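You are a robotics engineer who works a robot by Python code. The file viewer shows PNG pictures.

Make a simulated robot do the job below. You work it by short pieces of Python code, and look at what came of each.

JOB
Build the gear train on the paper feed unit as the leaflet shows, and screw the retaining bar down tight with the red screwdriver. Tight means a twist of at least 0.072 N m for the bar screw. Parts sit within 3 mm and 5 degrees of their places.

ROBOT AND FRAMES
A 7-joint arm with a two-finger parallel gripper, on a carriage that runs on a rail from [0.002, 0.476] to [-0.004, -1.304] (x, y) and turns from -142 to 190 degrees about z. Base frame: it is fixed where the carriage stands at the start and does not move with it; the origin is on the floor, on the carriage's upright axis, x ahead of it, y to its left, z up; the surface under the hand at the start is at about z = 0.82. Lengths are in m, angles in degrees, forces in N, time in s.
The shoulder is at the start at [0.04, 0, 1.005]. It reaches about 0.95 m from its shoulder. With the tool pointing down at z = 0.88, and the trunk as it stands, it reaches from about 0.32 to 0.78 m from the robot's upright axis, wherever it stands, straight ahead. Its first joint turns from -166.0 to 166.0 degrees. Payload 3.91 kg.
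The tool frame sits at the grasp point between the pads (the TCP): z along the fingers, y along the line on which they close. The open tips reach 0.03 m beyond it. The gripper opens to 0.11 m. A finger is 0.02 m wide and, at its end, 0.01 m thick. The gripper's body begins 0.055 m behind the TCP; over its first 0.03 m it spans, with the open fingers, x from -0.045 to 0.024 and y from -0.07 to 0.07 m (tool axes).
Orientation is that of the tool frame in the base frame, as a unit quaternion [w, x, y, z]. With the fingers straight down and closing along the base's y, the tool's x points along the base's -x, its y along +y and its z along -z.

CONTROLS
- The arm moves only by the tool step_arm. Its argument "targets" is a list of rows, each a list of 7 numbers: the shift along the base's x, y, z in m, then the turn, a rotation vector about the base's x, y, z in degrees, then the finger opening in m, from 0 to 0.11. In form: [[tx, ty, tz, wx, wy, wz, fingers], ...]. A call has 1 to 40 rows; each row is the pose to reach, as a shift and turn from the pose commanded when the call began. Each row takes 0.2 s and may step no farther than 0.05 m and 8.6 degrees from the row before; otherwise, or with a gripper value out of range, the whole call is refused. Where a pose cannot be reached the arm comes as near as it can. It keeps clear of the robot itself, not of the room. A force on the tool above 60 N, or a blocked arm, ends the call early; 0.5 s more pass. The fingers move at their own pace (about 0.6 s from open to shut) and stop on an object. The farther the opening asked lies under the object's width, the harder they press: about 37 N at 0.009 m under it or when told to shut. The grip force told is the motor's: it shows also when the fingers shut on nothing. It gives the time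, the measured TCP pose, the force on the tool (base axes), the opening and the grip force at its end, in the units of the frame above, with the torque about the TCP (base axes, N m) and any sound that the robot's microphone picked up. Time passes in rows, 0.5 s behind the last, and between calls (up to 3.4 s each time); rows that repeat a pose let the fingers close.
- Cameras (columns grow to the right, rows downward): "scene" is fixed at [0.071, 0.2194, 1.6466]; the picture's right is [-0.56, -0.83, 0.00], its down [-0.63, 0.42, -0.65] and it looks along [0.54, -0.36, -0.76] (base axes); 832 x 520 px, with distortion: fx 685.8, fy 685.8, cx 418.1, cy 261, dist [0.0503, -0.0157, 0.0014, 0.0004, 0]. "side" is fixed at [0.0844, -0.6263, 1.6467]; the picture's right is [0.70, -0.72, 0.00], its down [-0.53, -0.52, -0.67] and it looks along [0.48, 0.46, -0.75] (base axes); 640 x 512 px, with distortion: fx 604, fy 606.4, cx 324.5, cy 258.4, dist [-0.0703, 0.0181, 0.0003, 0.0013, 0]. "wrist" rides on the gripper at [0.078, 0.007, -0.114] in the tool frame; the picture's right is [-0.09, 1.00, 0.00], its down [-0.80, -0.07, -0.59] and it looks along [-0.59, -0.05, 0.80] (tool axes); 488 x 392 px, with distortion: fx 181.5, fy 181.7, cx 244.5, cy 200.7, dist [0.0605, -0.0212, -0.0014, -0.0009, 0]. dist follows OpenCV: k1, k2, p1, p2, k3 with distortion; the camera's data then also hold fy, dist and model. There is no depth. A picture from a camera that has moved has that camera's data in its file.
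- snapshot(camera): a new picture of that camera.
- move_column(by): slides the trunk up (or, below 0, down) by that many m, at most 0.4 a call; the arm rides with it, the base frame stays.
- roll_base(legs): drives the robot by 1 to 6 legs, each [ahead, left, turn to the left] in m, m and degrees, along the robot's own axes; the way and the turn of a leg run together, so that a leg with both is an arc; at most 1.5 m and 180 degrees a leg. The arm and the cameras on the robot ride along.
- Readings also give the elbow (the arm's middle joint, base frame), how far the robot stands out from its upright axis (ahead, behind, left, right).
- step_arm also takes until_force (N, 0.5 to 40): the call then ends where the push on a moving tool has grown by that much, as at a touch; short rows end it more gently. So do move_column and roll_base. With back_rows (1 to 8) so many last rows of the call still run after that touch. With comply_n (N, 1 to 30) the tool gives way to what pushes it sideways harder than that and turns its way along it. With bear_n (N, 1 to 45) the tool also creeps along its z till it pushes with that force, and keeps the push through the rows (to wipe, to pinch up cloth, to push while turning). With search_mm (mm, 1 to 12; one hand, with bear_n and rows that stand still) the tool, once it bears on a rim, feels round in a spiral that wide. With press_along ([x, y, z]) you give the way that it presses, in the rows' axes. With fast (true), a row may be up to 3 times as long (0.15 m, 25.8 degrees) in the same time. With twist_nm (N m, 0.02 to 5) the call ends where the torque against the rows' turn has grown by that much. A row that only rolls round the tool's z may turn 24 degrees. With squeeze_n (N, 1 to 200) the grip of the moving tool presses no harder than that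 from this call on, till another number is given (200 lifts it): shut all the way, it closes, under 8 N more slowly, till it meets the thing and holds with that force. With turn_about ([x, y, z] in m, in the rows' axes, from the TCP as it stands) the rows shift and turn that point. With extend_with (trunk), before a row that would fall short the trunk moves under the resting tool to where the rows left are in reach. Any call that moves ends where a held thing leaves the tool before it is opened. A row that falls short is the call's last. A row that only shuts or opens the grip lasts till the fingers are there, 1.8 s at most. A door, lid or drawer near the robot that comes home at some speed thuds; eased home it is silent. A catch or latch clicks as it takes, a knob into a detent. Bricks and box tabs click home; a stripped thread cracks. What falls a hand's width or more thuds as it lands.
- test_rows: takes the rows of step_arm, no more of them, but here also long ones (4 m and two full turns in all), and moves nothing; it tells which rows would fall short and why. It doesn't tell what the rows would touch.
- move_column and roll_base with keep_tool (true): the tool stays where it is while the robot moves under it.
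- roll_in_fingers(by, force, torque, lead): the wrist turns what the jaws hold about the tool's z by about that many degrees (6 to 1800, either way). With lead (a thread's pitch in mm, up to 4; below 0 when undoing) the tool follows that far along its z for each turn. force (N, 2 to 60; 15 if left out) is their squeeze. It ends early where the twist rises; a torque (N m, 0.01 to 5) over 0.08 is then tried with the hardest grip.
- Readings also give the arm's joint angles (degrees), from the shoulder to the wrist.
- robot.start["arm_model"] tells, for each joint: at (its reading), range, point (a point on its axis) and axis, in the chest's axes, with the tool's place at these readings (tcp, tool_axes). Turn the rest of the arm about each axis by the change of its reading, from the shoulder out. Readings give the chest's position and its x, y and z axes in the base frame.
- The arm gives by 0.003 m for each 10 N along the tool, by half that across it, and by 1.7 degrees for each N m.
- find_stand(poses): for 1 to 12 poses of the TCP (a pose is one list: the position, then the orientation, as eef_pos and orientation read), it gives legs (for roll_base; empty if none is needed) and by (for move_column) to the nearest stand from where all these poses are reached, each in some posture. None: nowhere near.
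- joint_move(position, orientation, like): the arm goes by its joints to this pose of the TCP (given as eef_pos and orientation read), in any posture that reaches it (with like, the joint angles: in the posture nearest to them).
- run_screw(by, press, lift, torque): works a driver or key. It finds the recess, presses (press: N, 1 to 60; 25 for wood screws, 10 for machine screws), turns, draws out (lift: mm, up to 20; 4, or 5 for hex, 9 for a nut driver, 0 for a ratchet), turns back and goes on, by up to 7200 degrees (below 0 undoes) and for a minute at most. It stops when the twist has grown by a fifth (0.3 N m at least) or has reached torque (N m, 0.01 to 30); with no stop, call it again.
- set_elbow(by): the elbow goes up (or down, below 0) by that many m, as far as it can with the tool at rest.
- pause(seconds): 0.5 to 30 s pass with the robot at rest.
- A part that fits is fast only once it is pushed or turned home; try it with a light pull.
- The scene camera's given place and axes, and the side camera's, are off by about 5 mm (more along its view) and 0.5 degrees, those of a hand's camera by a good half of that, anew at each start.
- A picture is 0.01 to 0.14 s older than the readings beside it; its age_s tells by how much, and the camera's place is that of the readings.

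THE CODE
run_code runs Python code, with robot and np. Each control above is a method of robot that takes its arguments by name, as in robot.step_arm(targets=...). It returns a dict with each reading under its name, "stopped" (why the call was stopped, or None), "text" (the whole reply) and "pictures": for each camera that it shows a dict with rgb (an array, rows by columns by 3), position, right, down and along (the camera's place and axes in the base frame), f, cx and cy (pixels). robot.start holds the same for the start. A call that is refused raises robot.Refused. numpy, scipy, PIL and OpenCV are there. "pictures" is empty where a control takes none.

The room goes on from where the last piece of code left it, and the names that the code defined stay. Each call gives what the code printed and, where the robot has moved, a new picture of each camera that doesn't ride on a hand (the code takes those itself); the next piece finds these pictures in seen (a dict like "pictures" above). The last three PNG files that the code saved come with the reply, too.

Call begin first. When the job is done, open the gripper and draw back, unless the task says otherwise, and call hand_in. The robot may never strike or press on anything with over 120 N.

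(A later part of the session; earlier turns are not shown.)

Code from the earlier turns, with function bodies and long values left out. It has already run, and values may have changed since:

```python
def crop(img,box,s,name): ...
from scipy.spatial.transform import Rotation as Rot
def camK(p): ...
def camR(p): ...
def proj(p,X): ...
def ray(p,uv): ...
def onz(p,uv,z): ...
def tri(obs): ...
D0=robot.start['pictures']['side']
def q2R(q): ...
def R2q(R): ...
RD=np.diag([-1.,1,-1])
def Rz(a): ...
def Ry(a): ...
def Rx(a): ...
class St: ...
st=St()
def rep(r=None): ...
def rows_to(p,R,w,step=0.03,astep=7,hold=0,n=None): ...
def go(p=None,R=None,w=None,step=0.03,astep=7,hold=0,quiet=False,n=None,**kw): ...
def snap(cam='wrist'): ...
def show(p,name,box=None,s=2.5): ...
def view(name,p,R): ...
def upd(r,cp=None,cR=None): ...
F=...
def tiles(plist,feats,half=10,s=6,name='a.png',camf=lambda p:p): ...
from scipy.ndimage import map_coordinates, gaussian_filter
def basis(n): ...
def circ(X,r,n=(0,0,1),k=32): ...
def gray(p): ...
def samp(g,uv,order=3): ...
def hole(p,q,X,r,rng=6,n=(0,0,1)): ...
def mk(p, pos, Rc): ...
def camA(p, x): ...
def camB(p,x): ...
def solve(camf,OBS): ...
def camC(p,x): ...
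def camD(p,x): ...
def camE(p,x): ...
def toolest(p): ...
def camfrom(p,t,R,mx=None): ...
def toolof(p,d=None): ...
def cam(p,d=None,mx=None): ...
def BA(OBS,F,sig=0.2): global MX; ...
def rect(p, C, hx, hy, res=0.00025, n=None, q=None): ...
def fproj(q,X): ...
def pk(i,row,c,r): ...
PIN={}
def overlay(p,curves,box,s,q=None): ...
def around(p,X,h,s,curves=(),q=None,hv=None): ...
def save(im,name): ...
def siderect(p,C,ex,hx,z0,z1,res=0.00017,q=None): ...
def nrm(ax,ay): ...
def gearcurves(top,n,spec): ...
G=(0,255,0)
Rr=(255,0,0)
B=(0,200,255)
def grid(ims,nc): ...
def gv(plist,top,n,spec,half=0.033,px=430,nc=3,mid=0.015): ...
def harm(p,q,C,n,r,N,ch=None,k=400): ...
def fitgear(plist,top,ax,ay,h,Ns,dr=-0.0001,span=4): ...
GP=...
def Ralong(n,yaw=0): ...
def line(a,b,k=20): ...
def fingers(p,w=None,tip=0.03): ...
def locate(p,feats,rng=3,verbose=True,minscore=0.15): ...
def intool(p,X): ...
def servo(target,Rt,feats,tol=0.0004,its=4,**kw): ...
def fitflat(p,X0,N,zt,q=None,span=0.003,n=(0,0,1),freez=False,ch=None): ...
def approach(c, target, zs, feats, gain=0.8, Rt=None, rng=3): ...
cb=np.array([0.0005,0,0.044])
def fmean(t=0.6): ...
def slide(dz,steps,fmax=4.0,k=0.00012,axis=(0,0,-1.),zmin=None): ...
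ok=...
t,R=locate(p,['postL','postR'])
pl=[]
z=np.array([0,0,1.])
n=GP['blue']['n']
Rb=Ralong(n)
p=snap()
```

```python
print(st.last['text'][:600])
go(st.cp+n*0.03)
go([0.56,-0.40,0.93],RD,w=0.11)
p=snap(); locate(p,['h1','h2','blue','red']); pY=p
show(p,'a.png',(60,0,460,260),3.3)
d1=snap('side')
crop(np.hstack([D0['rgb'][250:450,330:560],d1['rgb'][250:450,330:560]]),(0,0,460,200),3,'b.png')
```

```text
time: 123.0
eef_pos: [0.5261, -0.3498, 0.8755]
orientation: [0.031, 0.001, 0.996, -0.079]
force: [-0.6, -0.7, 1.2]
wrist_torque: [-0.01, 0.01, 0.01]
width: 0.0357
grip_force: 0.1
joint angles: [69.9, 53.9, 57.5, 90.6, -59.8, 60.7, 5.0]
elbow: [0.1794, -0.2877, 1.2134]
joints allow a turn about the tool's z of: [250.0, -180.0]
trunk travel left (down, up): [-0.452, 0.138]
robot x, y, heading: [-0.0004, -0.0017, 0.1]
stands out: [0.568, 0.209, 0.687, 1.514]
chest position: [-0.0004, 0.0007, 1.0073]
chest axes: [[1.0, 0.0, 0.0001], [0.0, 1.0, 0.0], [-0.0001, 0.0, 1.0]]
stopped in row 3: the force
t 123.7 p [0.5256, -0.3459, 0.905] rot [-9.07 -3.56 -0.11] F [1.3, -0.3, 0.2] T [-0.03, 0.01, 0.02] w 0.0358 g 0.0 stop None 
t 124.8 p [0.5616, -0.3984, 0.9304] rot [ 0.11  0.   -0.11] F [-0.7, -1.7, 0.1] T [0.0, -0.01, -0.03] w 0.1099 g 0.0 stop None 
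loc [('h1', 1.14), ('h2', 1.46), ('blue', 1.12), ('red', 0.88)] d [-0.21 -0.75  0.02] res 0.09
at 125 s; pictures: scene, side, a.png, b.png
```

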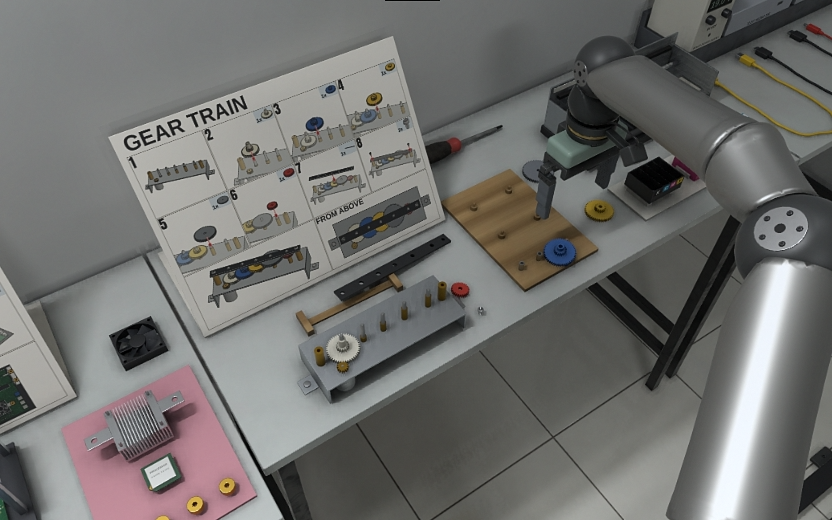

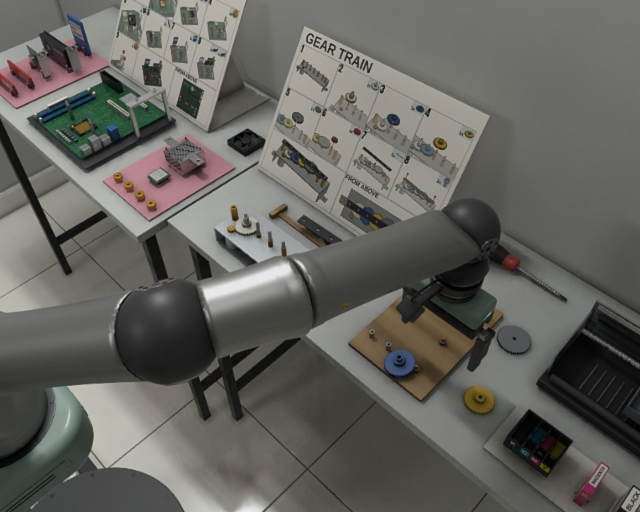

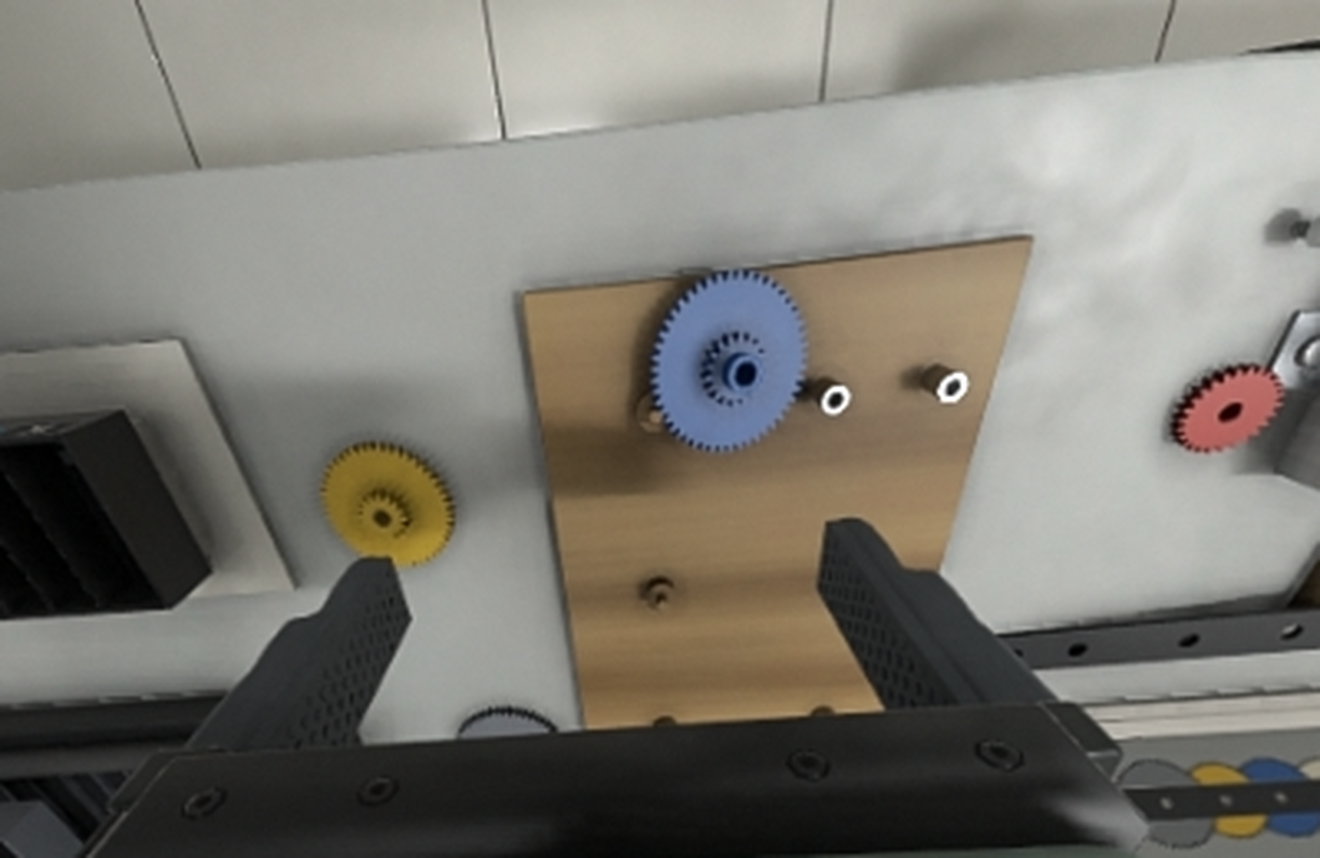

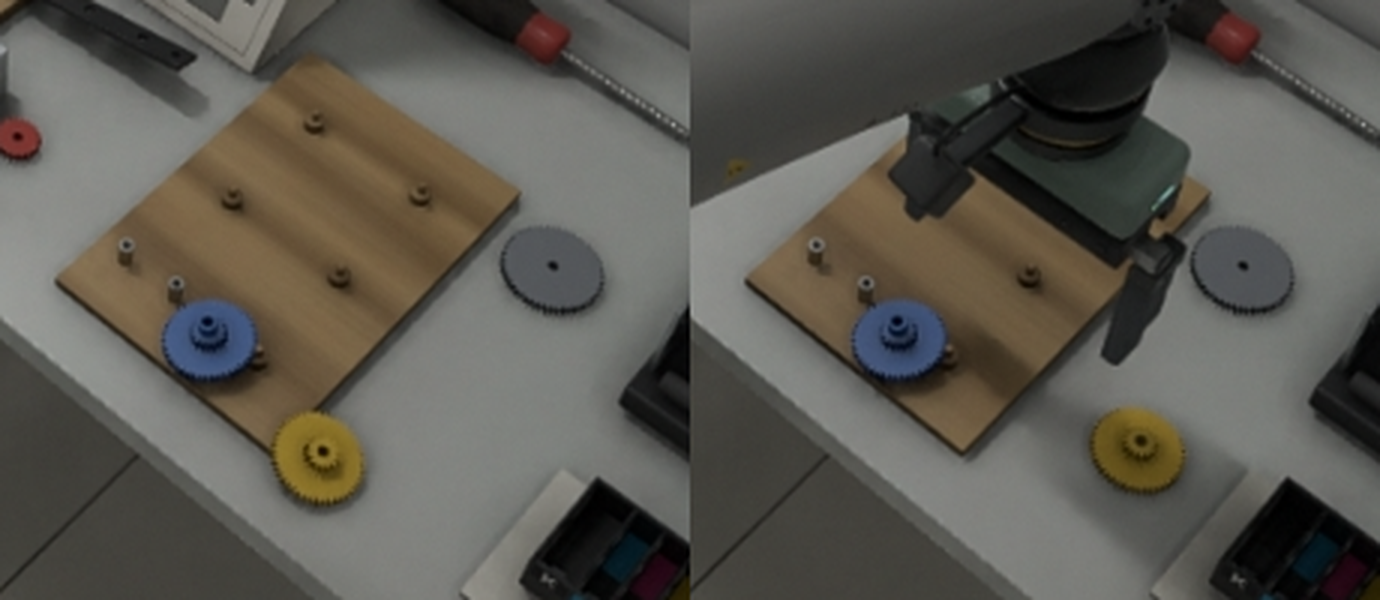

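```python
n=GP['blue']['n']; Rb=Ralong(n,90)
go(F['blue']+n*0.07,Rb,w=0.032)
go(F['blue']+n*0.05,Rb,hold=1)
fe=['blue','h1','h2']
p=approach(np.array([0,0,0.]),(F['blue']+n*0.025)[:2],[0.892,0.886,0.880,0.8765],['blue'],Rt=Rb)
print(intool(p,F['blue'])*1000)
t,R=toolof(p); e=F['blue']+n*0.019-t
go(st.cp+e,step=0.003,until_force=4)
p=snap(); locate(p,['blue']); print(intool(p,F['blue'])*1000)
save(overlay(p,fingers(p)+gearcurves(F['blue'],n,[(0,0.005,G),(0.014,0.025,Rr)]),(170,100,320,230),8),'a.png')
```

```text
t 127.9 p [0.5216, -0.3456, 0.9216] rot [-9.81  4.08 89.69] F [-0.8, 0.2, -0.2] T [0.0, -0.01, -0.02] w 0.0496 g 0.1 stop None 
t 128.8 p [0.523, -0.3472, 0.9006] rot [-9.94  4.08 89.85] F [0.1, 0.5, -0.8] T [-0.03, -0.01, 0.03] w 0.0335 g 0.1 stop None 
 at z 0.9008 err [ 2.31 -3.83] rot err [-0.08  0.13 -0.08] F [0.1, 0.5, -0.8]
 at z 0.8918 err [-0.7  -1.34] rot err [-0.07  0.13 -0.04] F [0.7, -0.6, -1.1]
 at z 0.8879 err [ 0.75 -0.53] rot err [-0.09  0.11 -0.1 ] F [0.5, -0.3, 0.7]
 at z 0.8798 err [-0.1   0.24] rot err [-0.08  0.16 -0.12] F [0.2, 0.7, 0.1]
 at z 0.8762 err [-0.07  0.01] rot err [ 0.32 -0.17 -0.02] F [-0.3, -1.2, 0.5]
[-0.1178 -0.0091 24.825 ]
t 132.8 p [0.525, -0.3533, 0.871] rot [-9.94  4.71 89.84] F [0.5, 0.4, -1.2] T [-0.01, -0.02, 0.01] w 0.0328 g 0.0 stop None 
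loc [('blue', 0.6)] d [ 0.17 -0.18 -0.05] res 0.01
[-0.549   0.4691 19.656 ]
at 133 s; pictures: scene, side, a.png
```

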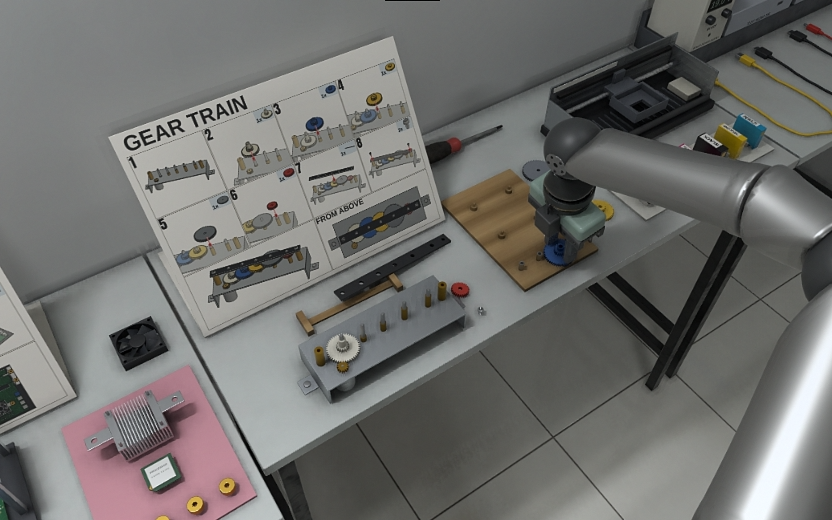

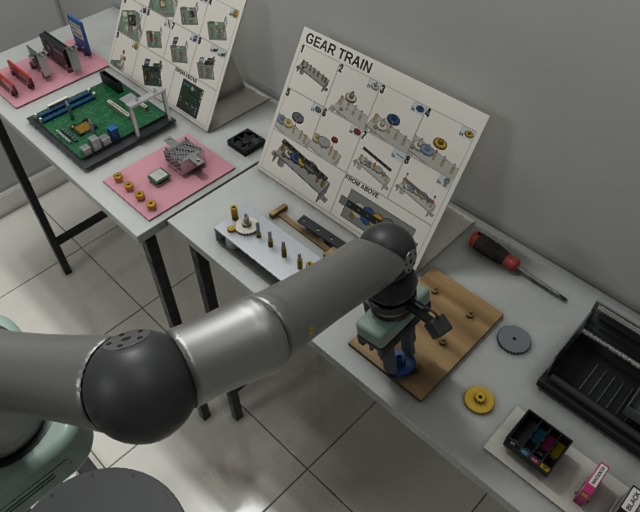

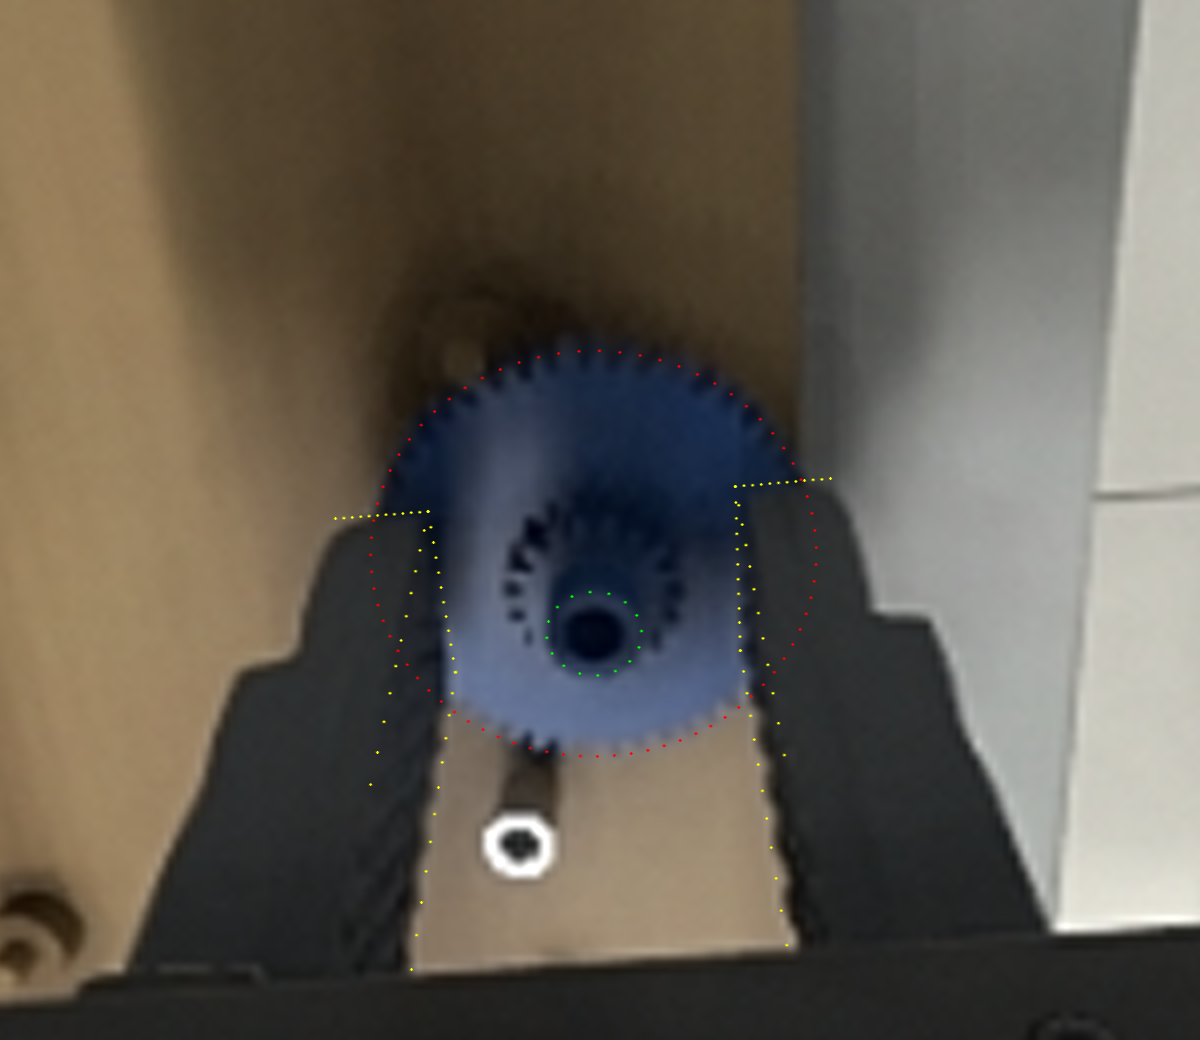

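```python
go(st.cp-n*0.0015,quiet=True)
go(w=0.0,hold=3,squeeze_n=15)
go(st.cp+n*0.02,step=0.003)
go(st.cp+[0,0,0.04])
go([0.592,-0.28,0.93],RD)
p=snap(); show(p,'a.png',(60,0,460,260),3.3)
```

```text
t 135.1 p [0.5243, -0.3545, 0.8697] rot [-9.55  4.71 89.53] F [0.1, 0.4, 0.2] T [0.02, 0.0, 0.0] w 0.0162 g 12.5 stop None 
t 136.8 p [0.5252, -0.3504, 0.8889] rot [-9.55  4.71 89.53] F [-0.3, 0.1, 0.6] T [0.01, 0.03, 0.0] w 0.0162 g 12.8 stop None 
t 137.7 p [0.5237, -0.3508, 0.9286] rot [-9.55  4.71 89.53] F [0.6, 0.6, -0.7] T [0.0, -0.01, 0.03] w 0.0162 g 12.7 stop None 
t 140.7 p [0.5908, -0.2779, 0.9325] rot [ 0.11 -0.11  0.23] F [-0.1, 0.5, 0.3] T [0.0, -0.01, 0.01] w 0.0162 g 12.7 stop None
at 141 s; pictures: scene, side, a.png
```

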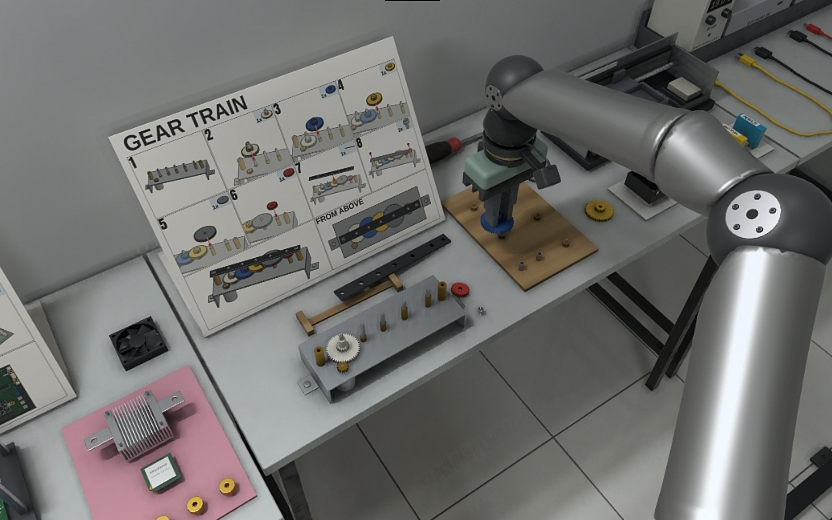

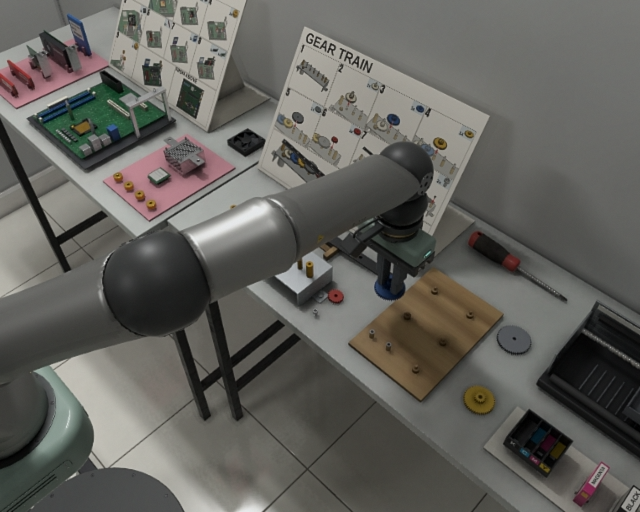

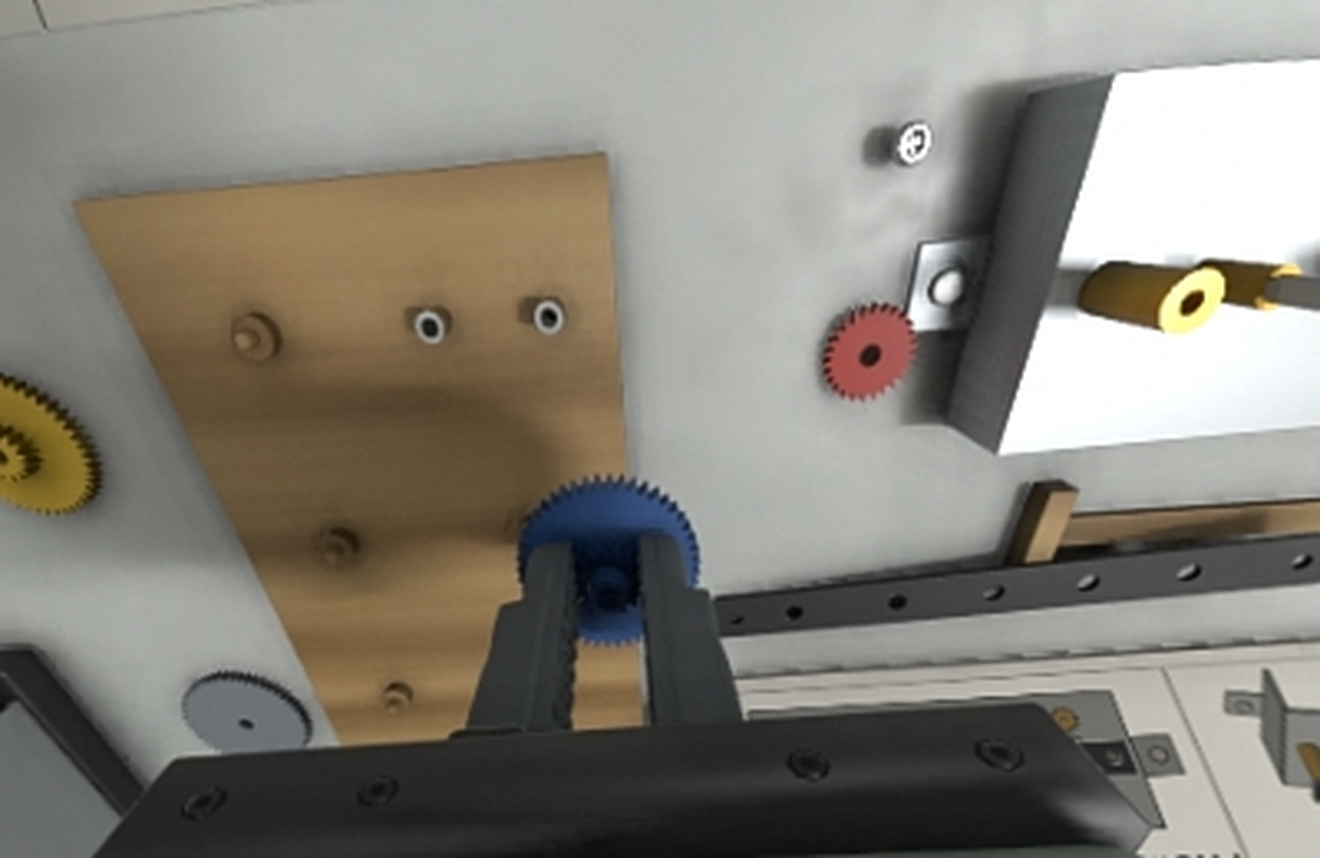

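```python
TZ=0.8205
def setdown(xy,ztouch,w_open,R=RD):
    go([xy[0],xy[1],ztouch+0.03],R,quiet=True); go([xy[0],xy[1],ztouch+0.006],R,quiet=True)
    r=go([xy[0],xy[1],ztouch-0.006],R,step=0.001,until_force=3)
    go(w=w_open,hold=2)
go([0.596,-0.235,0.93],RD,quiet=True)
setdown([0.596,-0.235],TZ+0.021+0.018,0.028)
fe=['red','h1','h2','postR']
p=snap(); t,R=locate(p,fe); print(t); q=cam(p)
uv,s=hole(p,q,[t[0],t[1],TZ+0.0205],0.0026,5); Xh=onz(q,uv,TZ+0.0205)[0]; print('hole',Xh,s)
print(fitflat(p,Xh,48,TZ+0.006)); print(fitflat(p,Xh,48,TZ+0.006,freez=True))
z=np.array([0,0,1.])
save(overlay(p,fingers(p)+gearcurves(Xh,z,[(0,0.005,G),(0.0145,0.025,Rr),(0.007,0.01,B)]),(170,100,320,230),8),'a.png')
```

```text
t 145.5 p [0.5957, -0.2343, 0.8586] rot [ 0.11 -0.23  0.34] F [-0.1, 0.0, 1.0] T [0.0, -0.02, 0.0] w 0.0161 g 13.1 stop stopped in row 11: the force on the tool changed by as much as was asked; the commanded pose now lies on the row's line, as far along as the tool got 
t 146.4 p [0.5957, -0.235, 0.8574] rot [ 0.11 -0.23  0.34] F [-0.1, 0.1, -0.1] T [0.0, -0.02, -0.01] w 0.0281 g 0.1 stop None 
loc [('red', 0.7), ('h1', 0.48), ('h2', 0.85), ('postR', 1.27)] d [ 0.31 -0.09  0.1 ] res 0.08
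[ 0.5961 -0.2355  0.8578]
hole [ 0.597  -0.2345  0.841 ] 0.22181229150401927
(array([ 0.5975, -0.2337,  0.8265]), np.float64(0.0375239067024265), np.float64(2.8543674072150003))
(array([ 0.5974, -0.2337,  0.8268]), np.float64(0.037695949634247), np.float64(2.852456664149524))
at 146 s; pictures: scene, side, a.png
```

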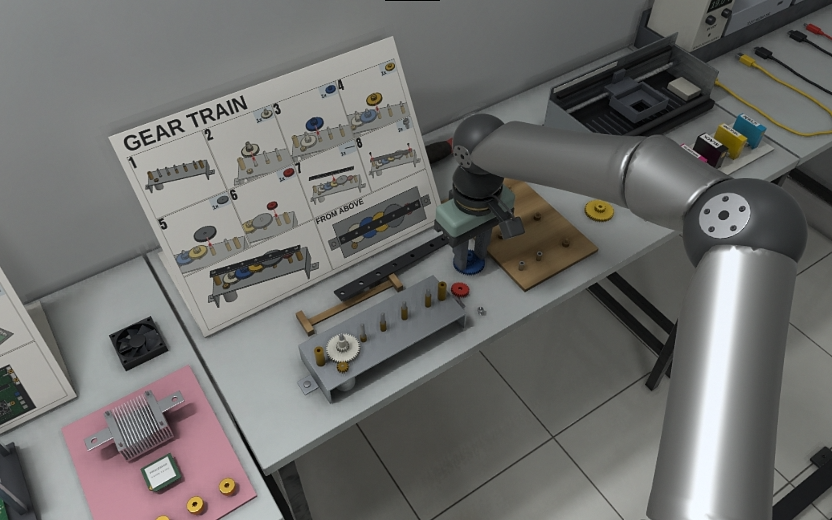

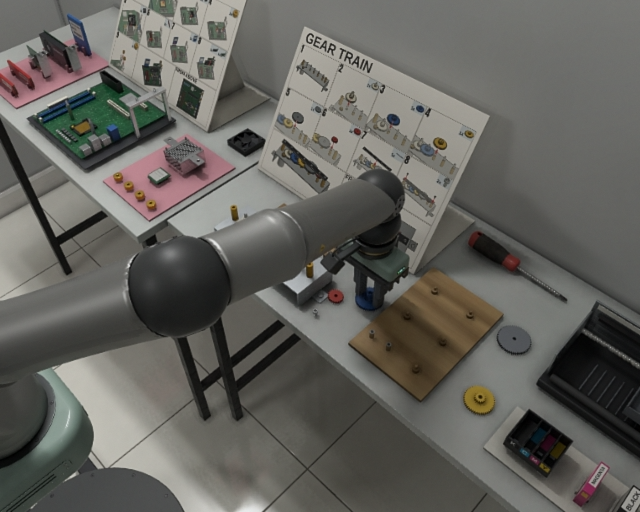

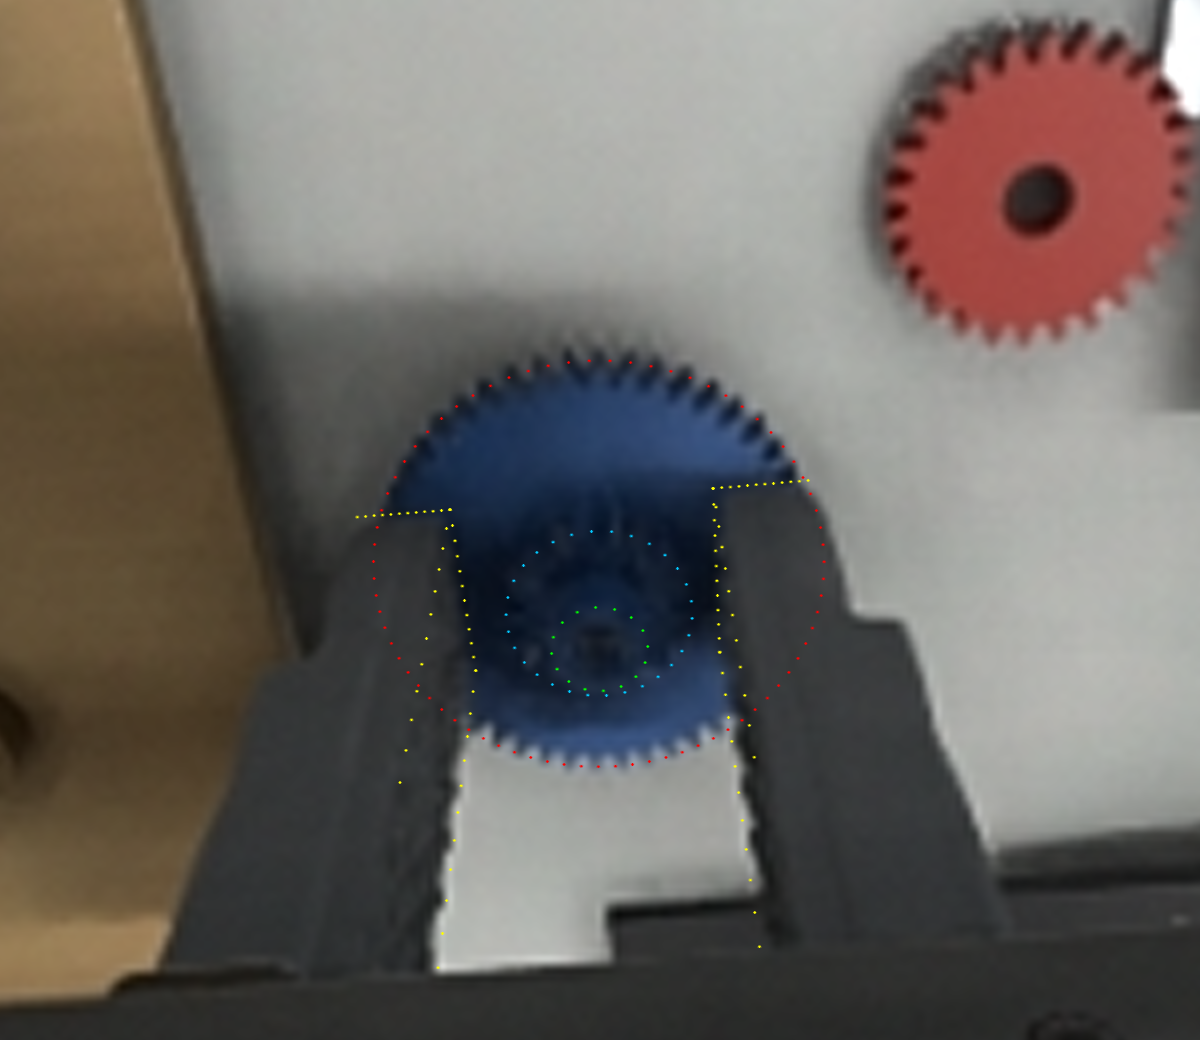

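```python
def chan(name):
    def f(p):
        k='ch'+name
        if k not in p:
            a=p['rgb'].astype(float)
            p[k]={'blue':a[...,2]-a[...,0],'yellow':a[...,0]-a[...,2],'red':a[...,0]-a[...,1],'white':a[...,0]}[name].clip(0)
        return p[k]
    return f
go(st.cp+[0.001,0.001,0.001],quiet=True)
go(w=0.0,hold=3,squeeze_n=15)
p=snap(); t,R=locate(p,fe); print(t); q=cam(p)
X,a_,ph=fitflat(p,t,48,TZ+0.006,ch=chan('blue')); print(X,a_,ph, fitflat(p,t,48,TZ+0.006))
HG=dict(c=intool(p,X),n=R.T@z,N=48); print(HG)
go(st.cp+[0,0,0.03],quiet=True); go([0.58,-0.2,0.96],quiet=True); go([0.545,-0.0126,0.965],RD)
p=snap(); t,R=locate(p,['postL','postR']); print(t)
Xp=t+R@HG['c']; X,a_,ph=fitflat(p,Xp,48,Xp[2],n=R@HG['n'],ch=chan('blue')); print('inhand',intool(p,X)*1000,HG['c']*1000,a_,ph)
def teeth(C,N,ph,dr=0.0006,col=(255,0,255)):
    th=(-ph+2*np.pi*np.arange(N))/N; r=N*0.0005+dr
    return (np.array(C)+np.c_[r*np.cos(th),r*np.sin(th),0*th],col)
for s_ in pl+[p]:
    print([ (N,np.round(abs(h_),3),np.round(np.angle(h_),2)) for N in (14,15,16,17,18) for h_ in [harm(s_,cam(s_),np.r_[PIN[1][:2],0.8713],z,N*0.0005,N)]])
save(grid([rect(s_,np.r_[PIN[1][:2],0.8713],0.012,0.012,0.00007) for s_ in pl+[p]],4),'b.png')
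save(overlay(p,[teeth(X,48,ph)],(170,100,320,230),8),'a.png')
pB=p;phB=ph
```

```text
t 148.5 p [0.5967, -0.2338, 0.8595] rot [ 0.11 -0.23  0.34] F [0.0, 0.7, 0.3] T [-0.02, -0.01, -0.02] w 0.0162 g 12.4 stop None 
loc [('red', 0.67), ('h1', 0.49), ('h2', 0.84), ('postR', 1.28)] d [-0.27  0.32 -0.16] res 0.09
[ 0.5965 -0.2331  0.8589]
[ 0.5975 -0.233   0.8265] 0.006748651185784214 -2.1994259857805956 (array([ 0.5956, -0.2331,  0.8265]), np.float64(0.03385976498293329), np.float64(1.2924551610419872))
{'c': array([-0.0008,  0.0001,  0.0324]), 'n': array([-0.0038,  0.0023, -1.    ]), 'N': 48}
t 152.0 p [0.5464, -0.0141, 0.9667] rot [ 0.11  0.23 -0.23] F [-0.2, -0.5, -0.1] T [0.01, 0.02, -0.02] w 0.0162 g 12.8 stop None 
loc [('postL', 1.11), ('postR', 0.54)] d [-0.24  0.36 -0.01] res 0.03
[ 0.5457 -0.0129  0.9661]
inhand [ 0.9513 -1.1158 32.4479] [-0.8397  0.058  32.4454] 0.006955589177177218 1.058893952747185
[(14, np.float64(0.005), np.float64(-1.46)), (15, np.float64(0.01), np.float64(1.28)), (16, np.float64(0.05), np.float64(-1.2)), (17, np.float64(0.03), np.float64(2.13)), (18, np.float64(0.012), np.float64(-0.53))]
[(14, np.float64(0.013), np.float64(-1.19)), (15, np.float64(0.019), np.float64(1.74)), (16, np.float64(0.02), np.float64(-1.02)), (17, np.float64(0.021), np.float64(1.79)), (18, np.float64(0.017), np.float64(-0.81))]
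[(14, np.float64(0.016), np.float64(-1.64)), (15, np.float64(0.021), np.float64(-2.53)), (16, np.float64(0.027), np.float64(-0.79)), (17, np.float64(0.011), np.float64(0.51)), (18, np.float64(0.012), np.float64(-1.76))]
[(14, np.float64(0.005), np.float64(1.88)), (15, np.float64(0.013), np.float64(1.11)), (16, np.float64(0.023), np.float64(-1.62)), (17, np.float64(0.019), np.float64(1.98)), (18, np.float64(0.017), np.float64(-1.68))]
at 152 s; pictures: scene, side, b.png, a.png
```

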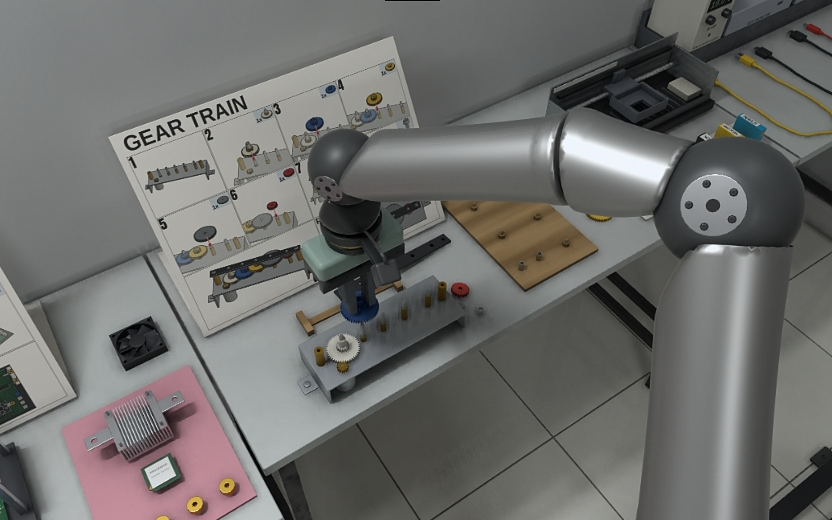

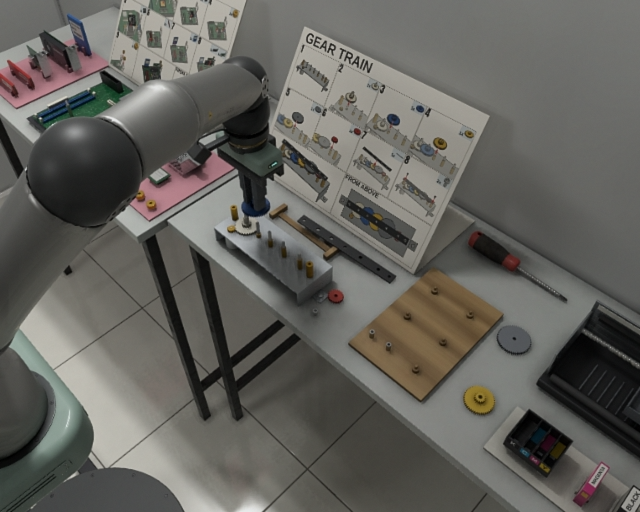

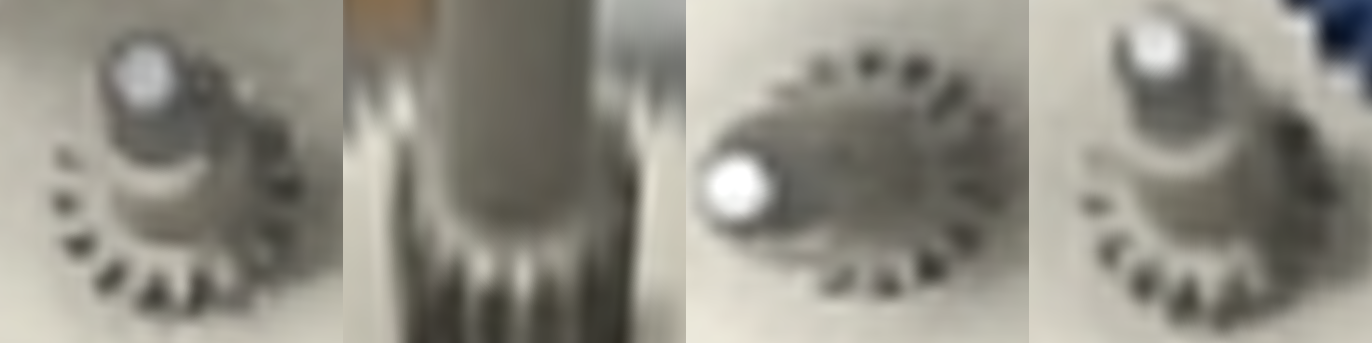

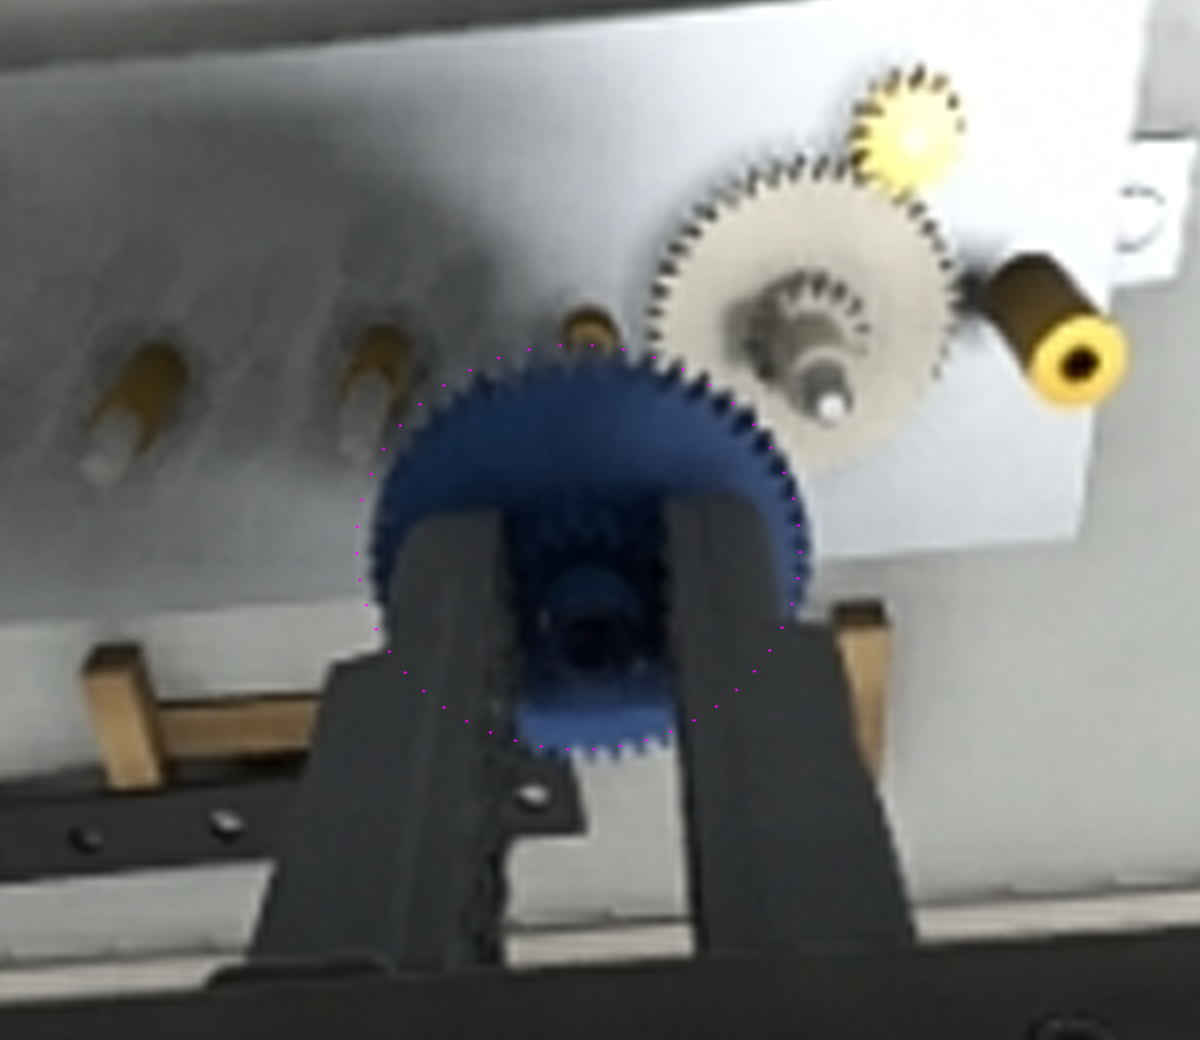

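```python
def arcphase(p,C,N,th0,th1,r=None,dark=False,q=None):
    q=q or cam(p); r=r or N*0.0005+0.0002
    m=max(1,int(abs(th1-th0)/(360/N))); mid=np.radians((th0+th1)/2); th=mid+(np.arange(m*12)-m*6+0.5)/12*2*np.pi/N
    uv=fproj(q,np.array(C)+np.c_[r*np.cos(th),r*np.sin(th),0*th])
    v=map_coordinates(p['rgb'].astype(float).mean(2),[uv[:,1],uv[:,0]],order=3); v=v-np.polyval(np.polyfit(th-mid,v,1),th-mid)
    h=(v*np.exp(-1j*N*th)).mean()*(-1 if dark else 1); return np.round(abs(h),1),np.angle(h)
p=pB; t,R=toolof(p)
cg=np.array([0.0,0.0001,0.0324]); X=t+R@cg
print(arcphase(p,X,48,-20,20,dark=True),arcphase(p,X,48,120,170),arcphase(p,X,48,190,240,dark=True))
ph=arcphase(p,X,48,-20,20,dark=True)[1]
save(overlay(p,[teeth(X,48,ph,0.001),(circ(X+[0,0,0.0145],0.005),G),(circ(X+[0,0,0.0145],0.0027),G)],(200,130,290,205),14),'a.png')
for s_ in (pl[0],pl[1],pB): print(arcphase(s_,np.r_[PIN[1][:2],0.8713],16,135,225,r=0.008),arcphase(s_,np.r_[PIN[1][:2],0.8713],16,90,180,r=0.008))
```

```text
(np.float64(12.2), np.float64(-1.4323434968881916)) (np.float64(18.8), np.float64(-0.2601213833998926)) (np.float64(3.3), np.float64(0.8157758696544766))
(np.float64(20.1), np.float64(-1.2681783091145735)) (np.float64(20.5), np.float64(-1.3867208218622054))
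(np.float64(13.5), np.float64(-1.204715555159798)) (np.float64(8.9), np.float64(-1.1312267333157244))
(np.float64(13.4), np.float64(-1.6464487457786159)) (np.float64(14.1), np.float64(-1.7209350261477836))
at 152 s; pictures: a.png
```

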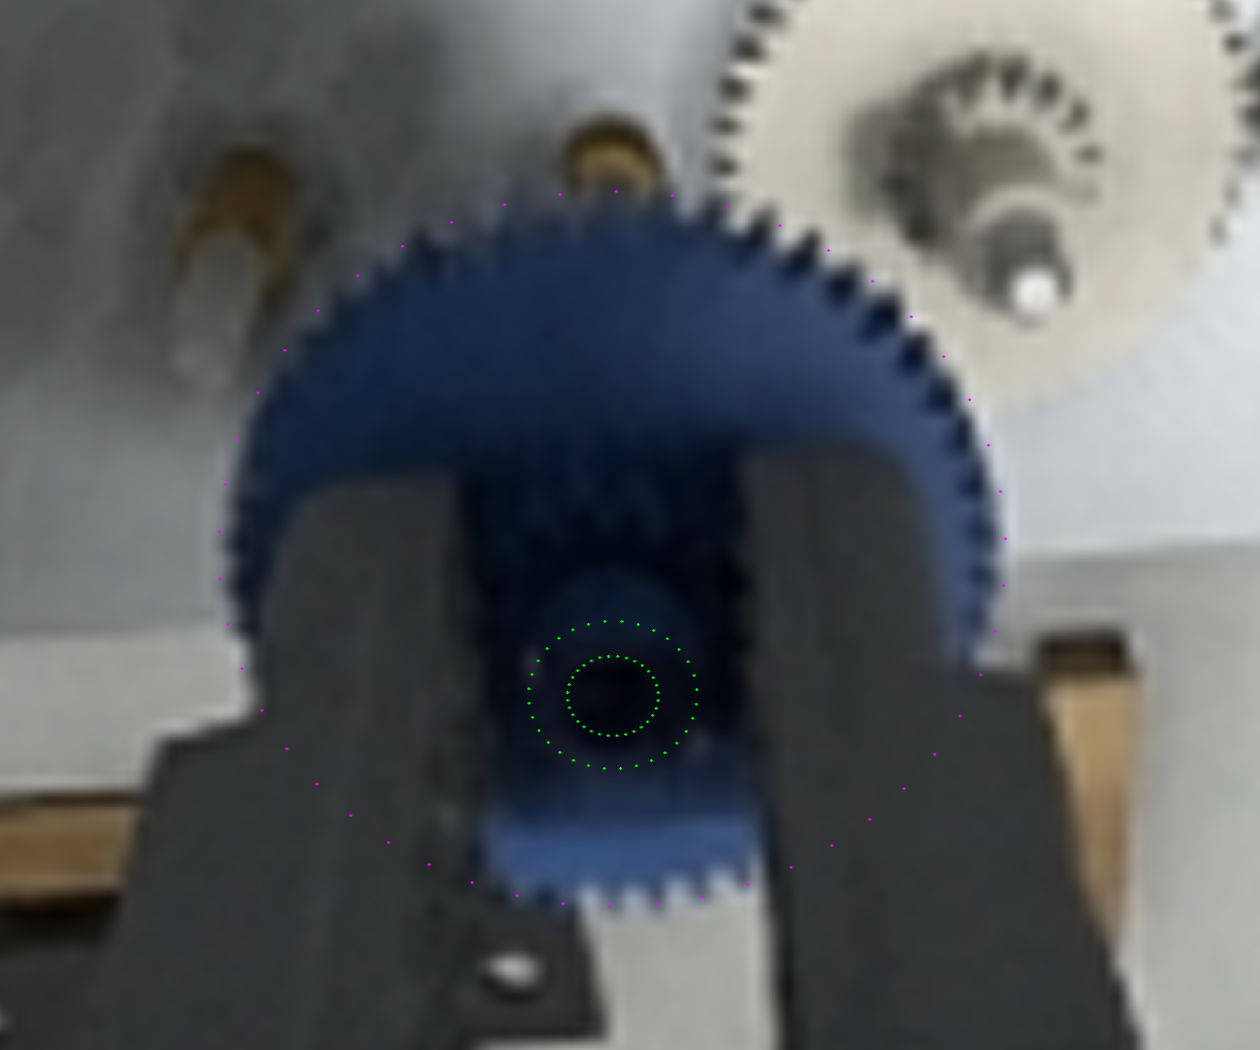

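```python
def Rlevel(nt,yaw):
    R0=Rz(yaw)@RD; v=R0@nt; ax=np.cross(v,[0,0,1]); return Rot.from_rotvec(ax).as_matrix()@R0
cb=np.array([-0.0003,0.0001,0.0384]); Rt=Rlevel(HG['n'],0.0)
go([0.545,-0.0126,0.951],Rt,quiet=True)
UF=['postL','postR']
p=approach(cb,PIN[2],[0.908,0.904,0.901,0.8985,0.8965,0.895],UF,Rt=Rt,gain=0.7)
slide(0.001,7)
p=snap(); t,R=locate(p,UF); print(t+R@cb)
```

```text
at z 0.9128 err [-0.52 -0.21] rot err [-0.09 -0.4   0.17] F [-0.1, -0.6, -0.5]
 at z 0.9077 err [-0.25  0.47] rot err [0.11 0.09 0.19] F [-0.6, -0.2, -0.3]
 at z 0.9047 err [-0.25  0.67] rot err [0.14 0.05 0.15] F [-0.3, 0.5, 0.0]
 at z 0.9017 err [0.61 0.1 ] rot err [0.16 0.1  0.16] F [0.8, -0.4, -0.9]
 at z 0.8978 err [-0.28 -0.86] rot err [0.22 0.09 0.16] F [-0.5, 0.2, 0.1]
 at z 0.8968 err [0.41 0.3 ] rot err [-0.22 -0.34 -0.34] F [-0.4, 0.1, 0.1]
 at z 0.8948 err [ 0.05 -1.24] rot err [0.11 0.06 0.14] F [0.2, -0.1, 0.5]
  z 0.9329 cz 0.9324 F [ 0.4 -0.6  0.3] T [-0.01, 0.01, 0.0]
  z 0.9325 cz 0.9314 F [ 0.3  0.4 -0.3] T [0.0, 0.02, 0.01]
  z 0.9322 cz 0.9304 F [-1.8  1.9  0.5] T [0.06, 0.08, 0.0]
  z 0.9298 cz 0.9294 F [-0.3  0.2  0. ] T [-0.01, 0.02, -0.01]
  z 0.9291 cz 0.9284 F [0.9 1.9 0.5] T [0.11, -0.05, 0.01]
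  z 0.9270 cz 0.9274 F [1.  0.4 0.4] T [0.02, -0.04, 0.0]
  z 0.9264 cz 0.9264 F [-0.3 -0.1 -0.7] T [-0.01, -0.03, 0.0]
  z 0.9257 cz 0.9254 F [-2.  -1.9  1. ]
loc [('postL', 1.13), ('postR', 0.53)] d [ 0.12  0.29 -0.24] res 0.03
[ 0.5452 -0.0122  0.887 ]
at 166 s; pictures: scene, side
```

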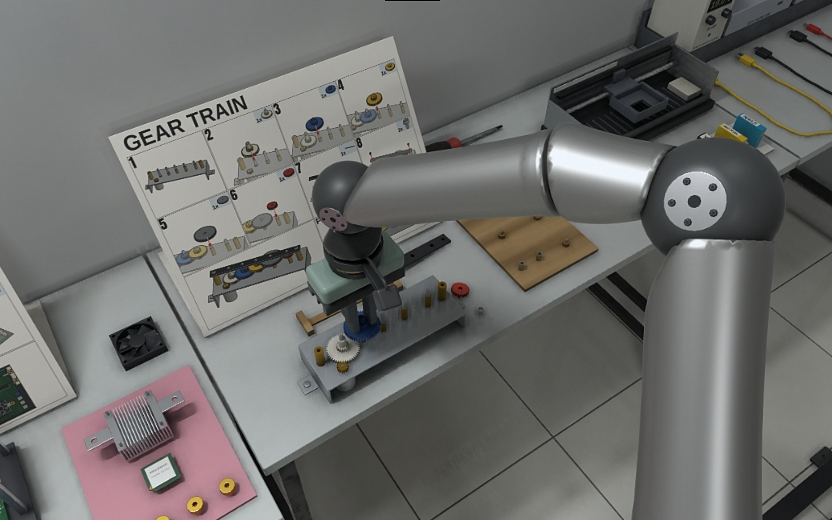

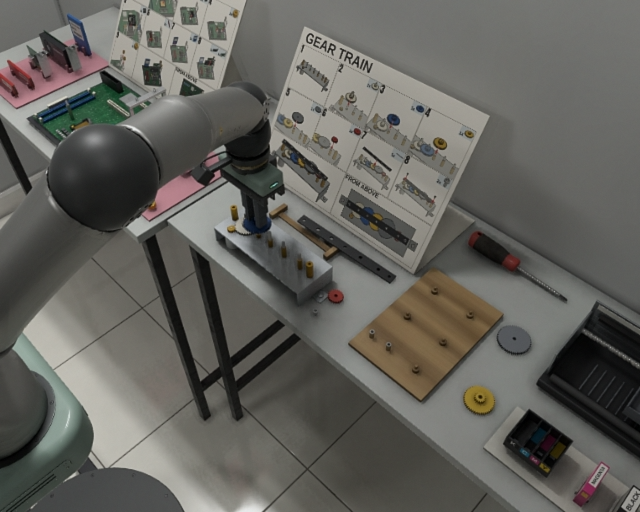

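```python
ok=slide(0.002,6)
if ok: ok=slide(0.001,13,fmax=3)
p=snap(); t,R=locate(p,UF); print(t+R@cb)
save(overlay(p,[],(140,60,360,230),5.5),'a.png')
```

```text
z 0.9257 cz 0.9254 F [-1.8 -1.9  0.5] T [-0.05, 0.06, 0.02]
  z 0.9232 cz 0.9234 F [ 0.1 -1.1  1.2] T [-0.05, 0.0, -0.02]
  z 0.9215 cz 0.9214 F [-1.9 -2.   3.5] T [-0.09, 0.07, -0.02]
  z 0.9199 cz 0.9194 F [-1.4  0.2 -0.6] T [0.03, 0.02, -0.02]
  z 0.9182 cz 0.9174 F [-2.2 -1.   0.8] T [-0.07, 0.05, 0.0]
  z 0.9151 cz 0.9154 F [-0.6 -0.4  0.6] T [0.0, -0.02, 0.0]
  z 0.9147 cz 0.9134 F [ 1.8 -1.9  0.3]
  z 0.9147 cz 0.9134 F [ 1.5 -1.7  0.1] T [-0.07, -0.07, 0.01]
  z 0.9140 cz 0.9124 F [ 1.3 -0.5  0. ] T [0.01, -0.03, 0.03]
  z 0.9132 cz 0.9114 F [-1.1  0.4 -0.1] T [0.0, -0.01, -0.02]
  z 0.9097 cz 0.9104 F [0.7 1.3 0.6] T [-0.01, 0.05, -0.01]
  z 0.9105 cz 0.9094 F [-0.1 -0.5 -0.2] T [-0.02, 0.0, -0.01]
  z 0.9089 cz 0.9084 F [ 0.1 -0.3 -1. ] T [0.02, -0.04, 0.0]
  z 0.9073 cz 0.9074 F [-0.6  0.  -0.1] T [0.01, 0.02, 0.02]
  z 0.9065 cz 0.9064 F [-0.4  0.2  0.4] T [0.0, 0.01, -0.02]
  z 0.9050 cz 0.9054 F [ 0.1 -0.3 -0.3] T [0.02, 0.03, -0.03]
  z 0.9058 cz 0.9044 F [-2.2  1.3  0.1] T [0.01, 0.06, 0.02]
  z 0.9058 cz 0.9034 F [-0.4  0.3  1.2] T [0.01, 0.03, -0.01]
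  z 0.9049 cz 0.9024 F [1.6 0.  5. ] T [-0.03, 0.0, 0.01]
loc [('postL', 1.04), ('postR', 0.52)] d [-0.19 -0.03 -1.02] res 0.05
[ 0.5443 -0.0121  0.8657]
at 188 s; pictures: scene, side, a.png
```

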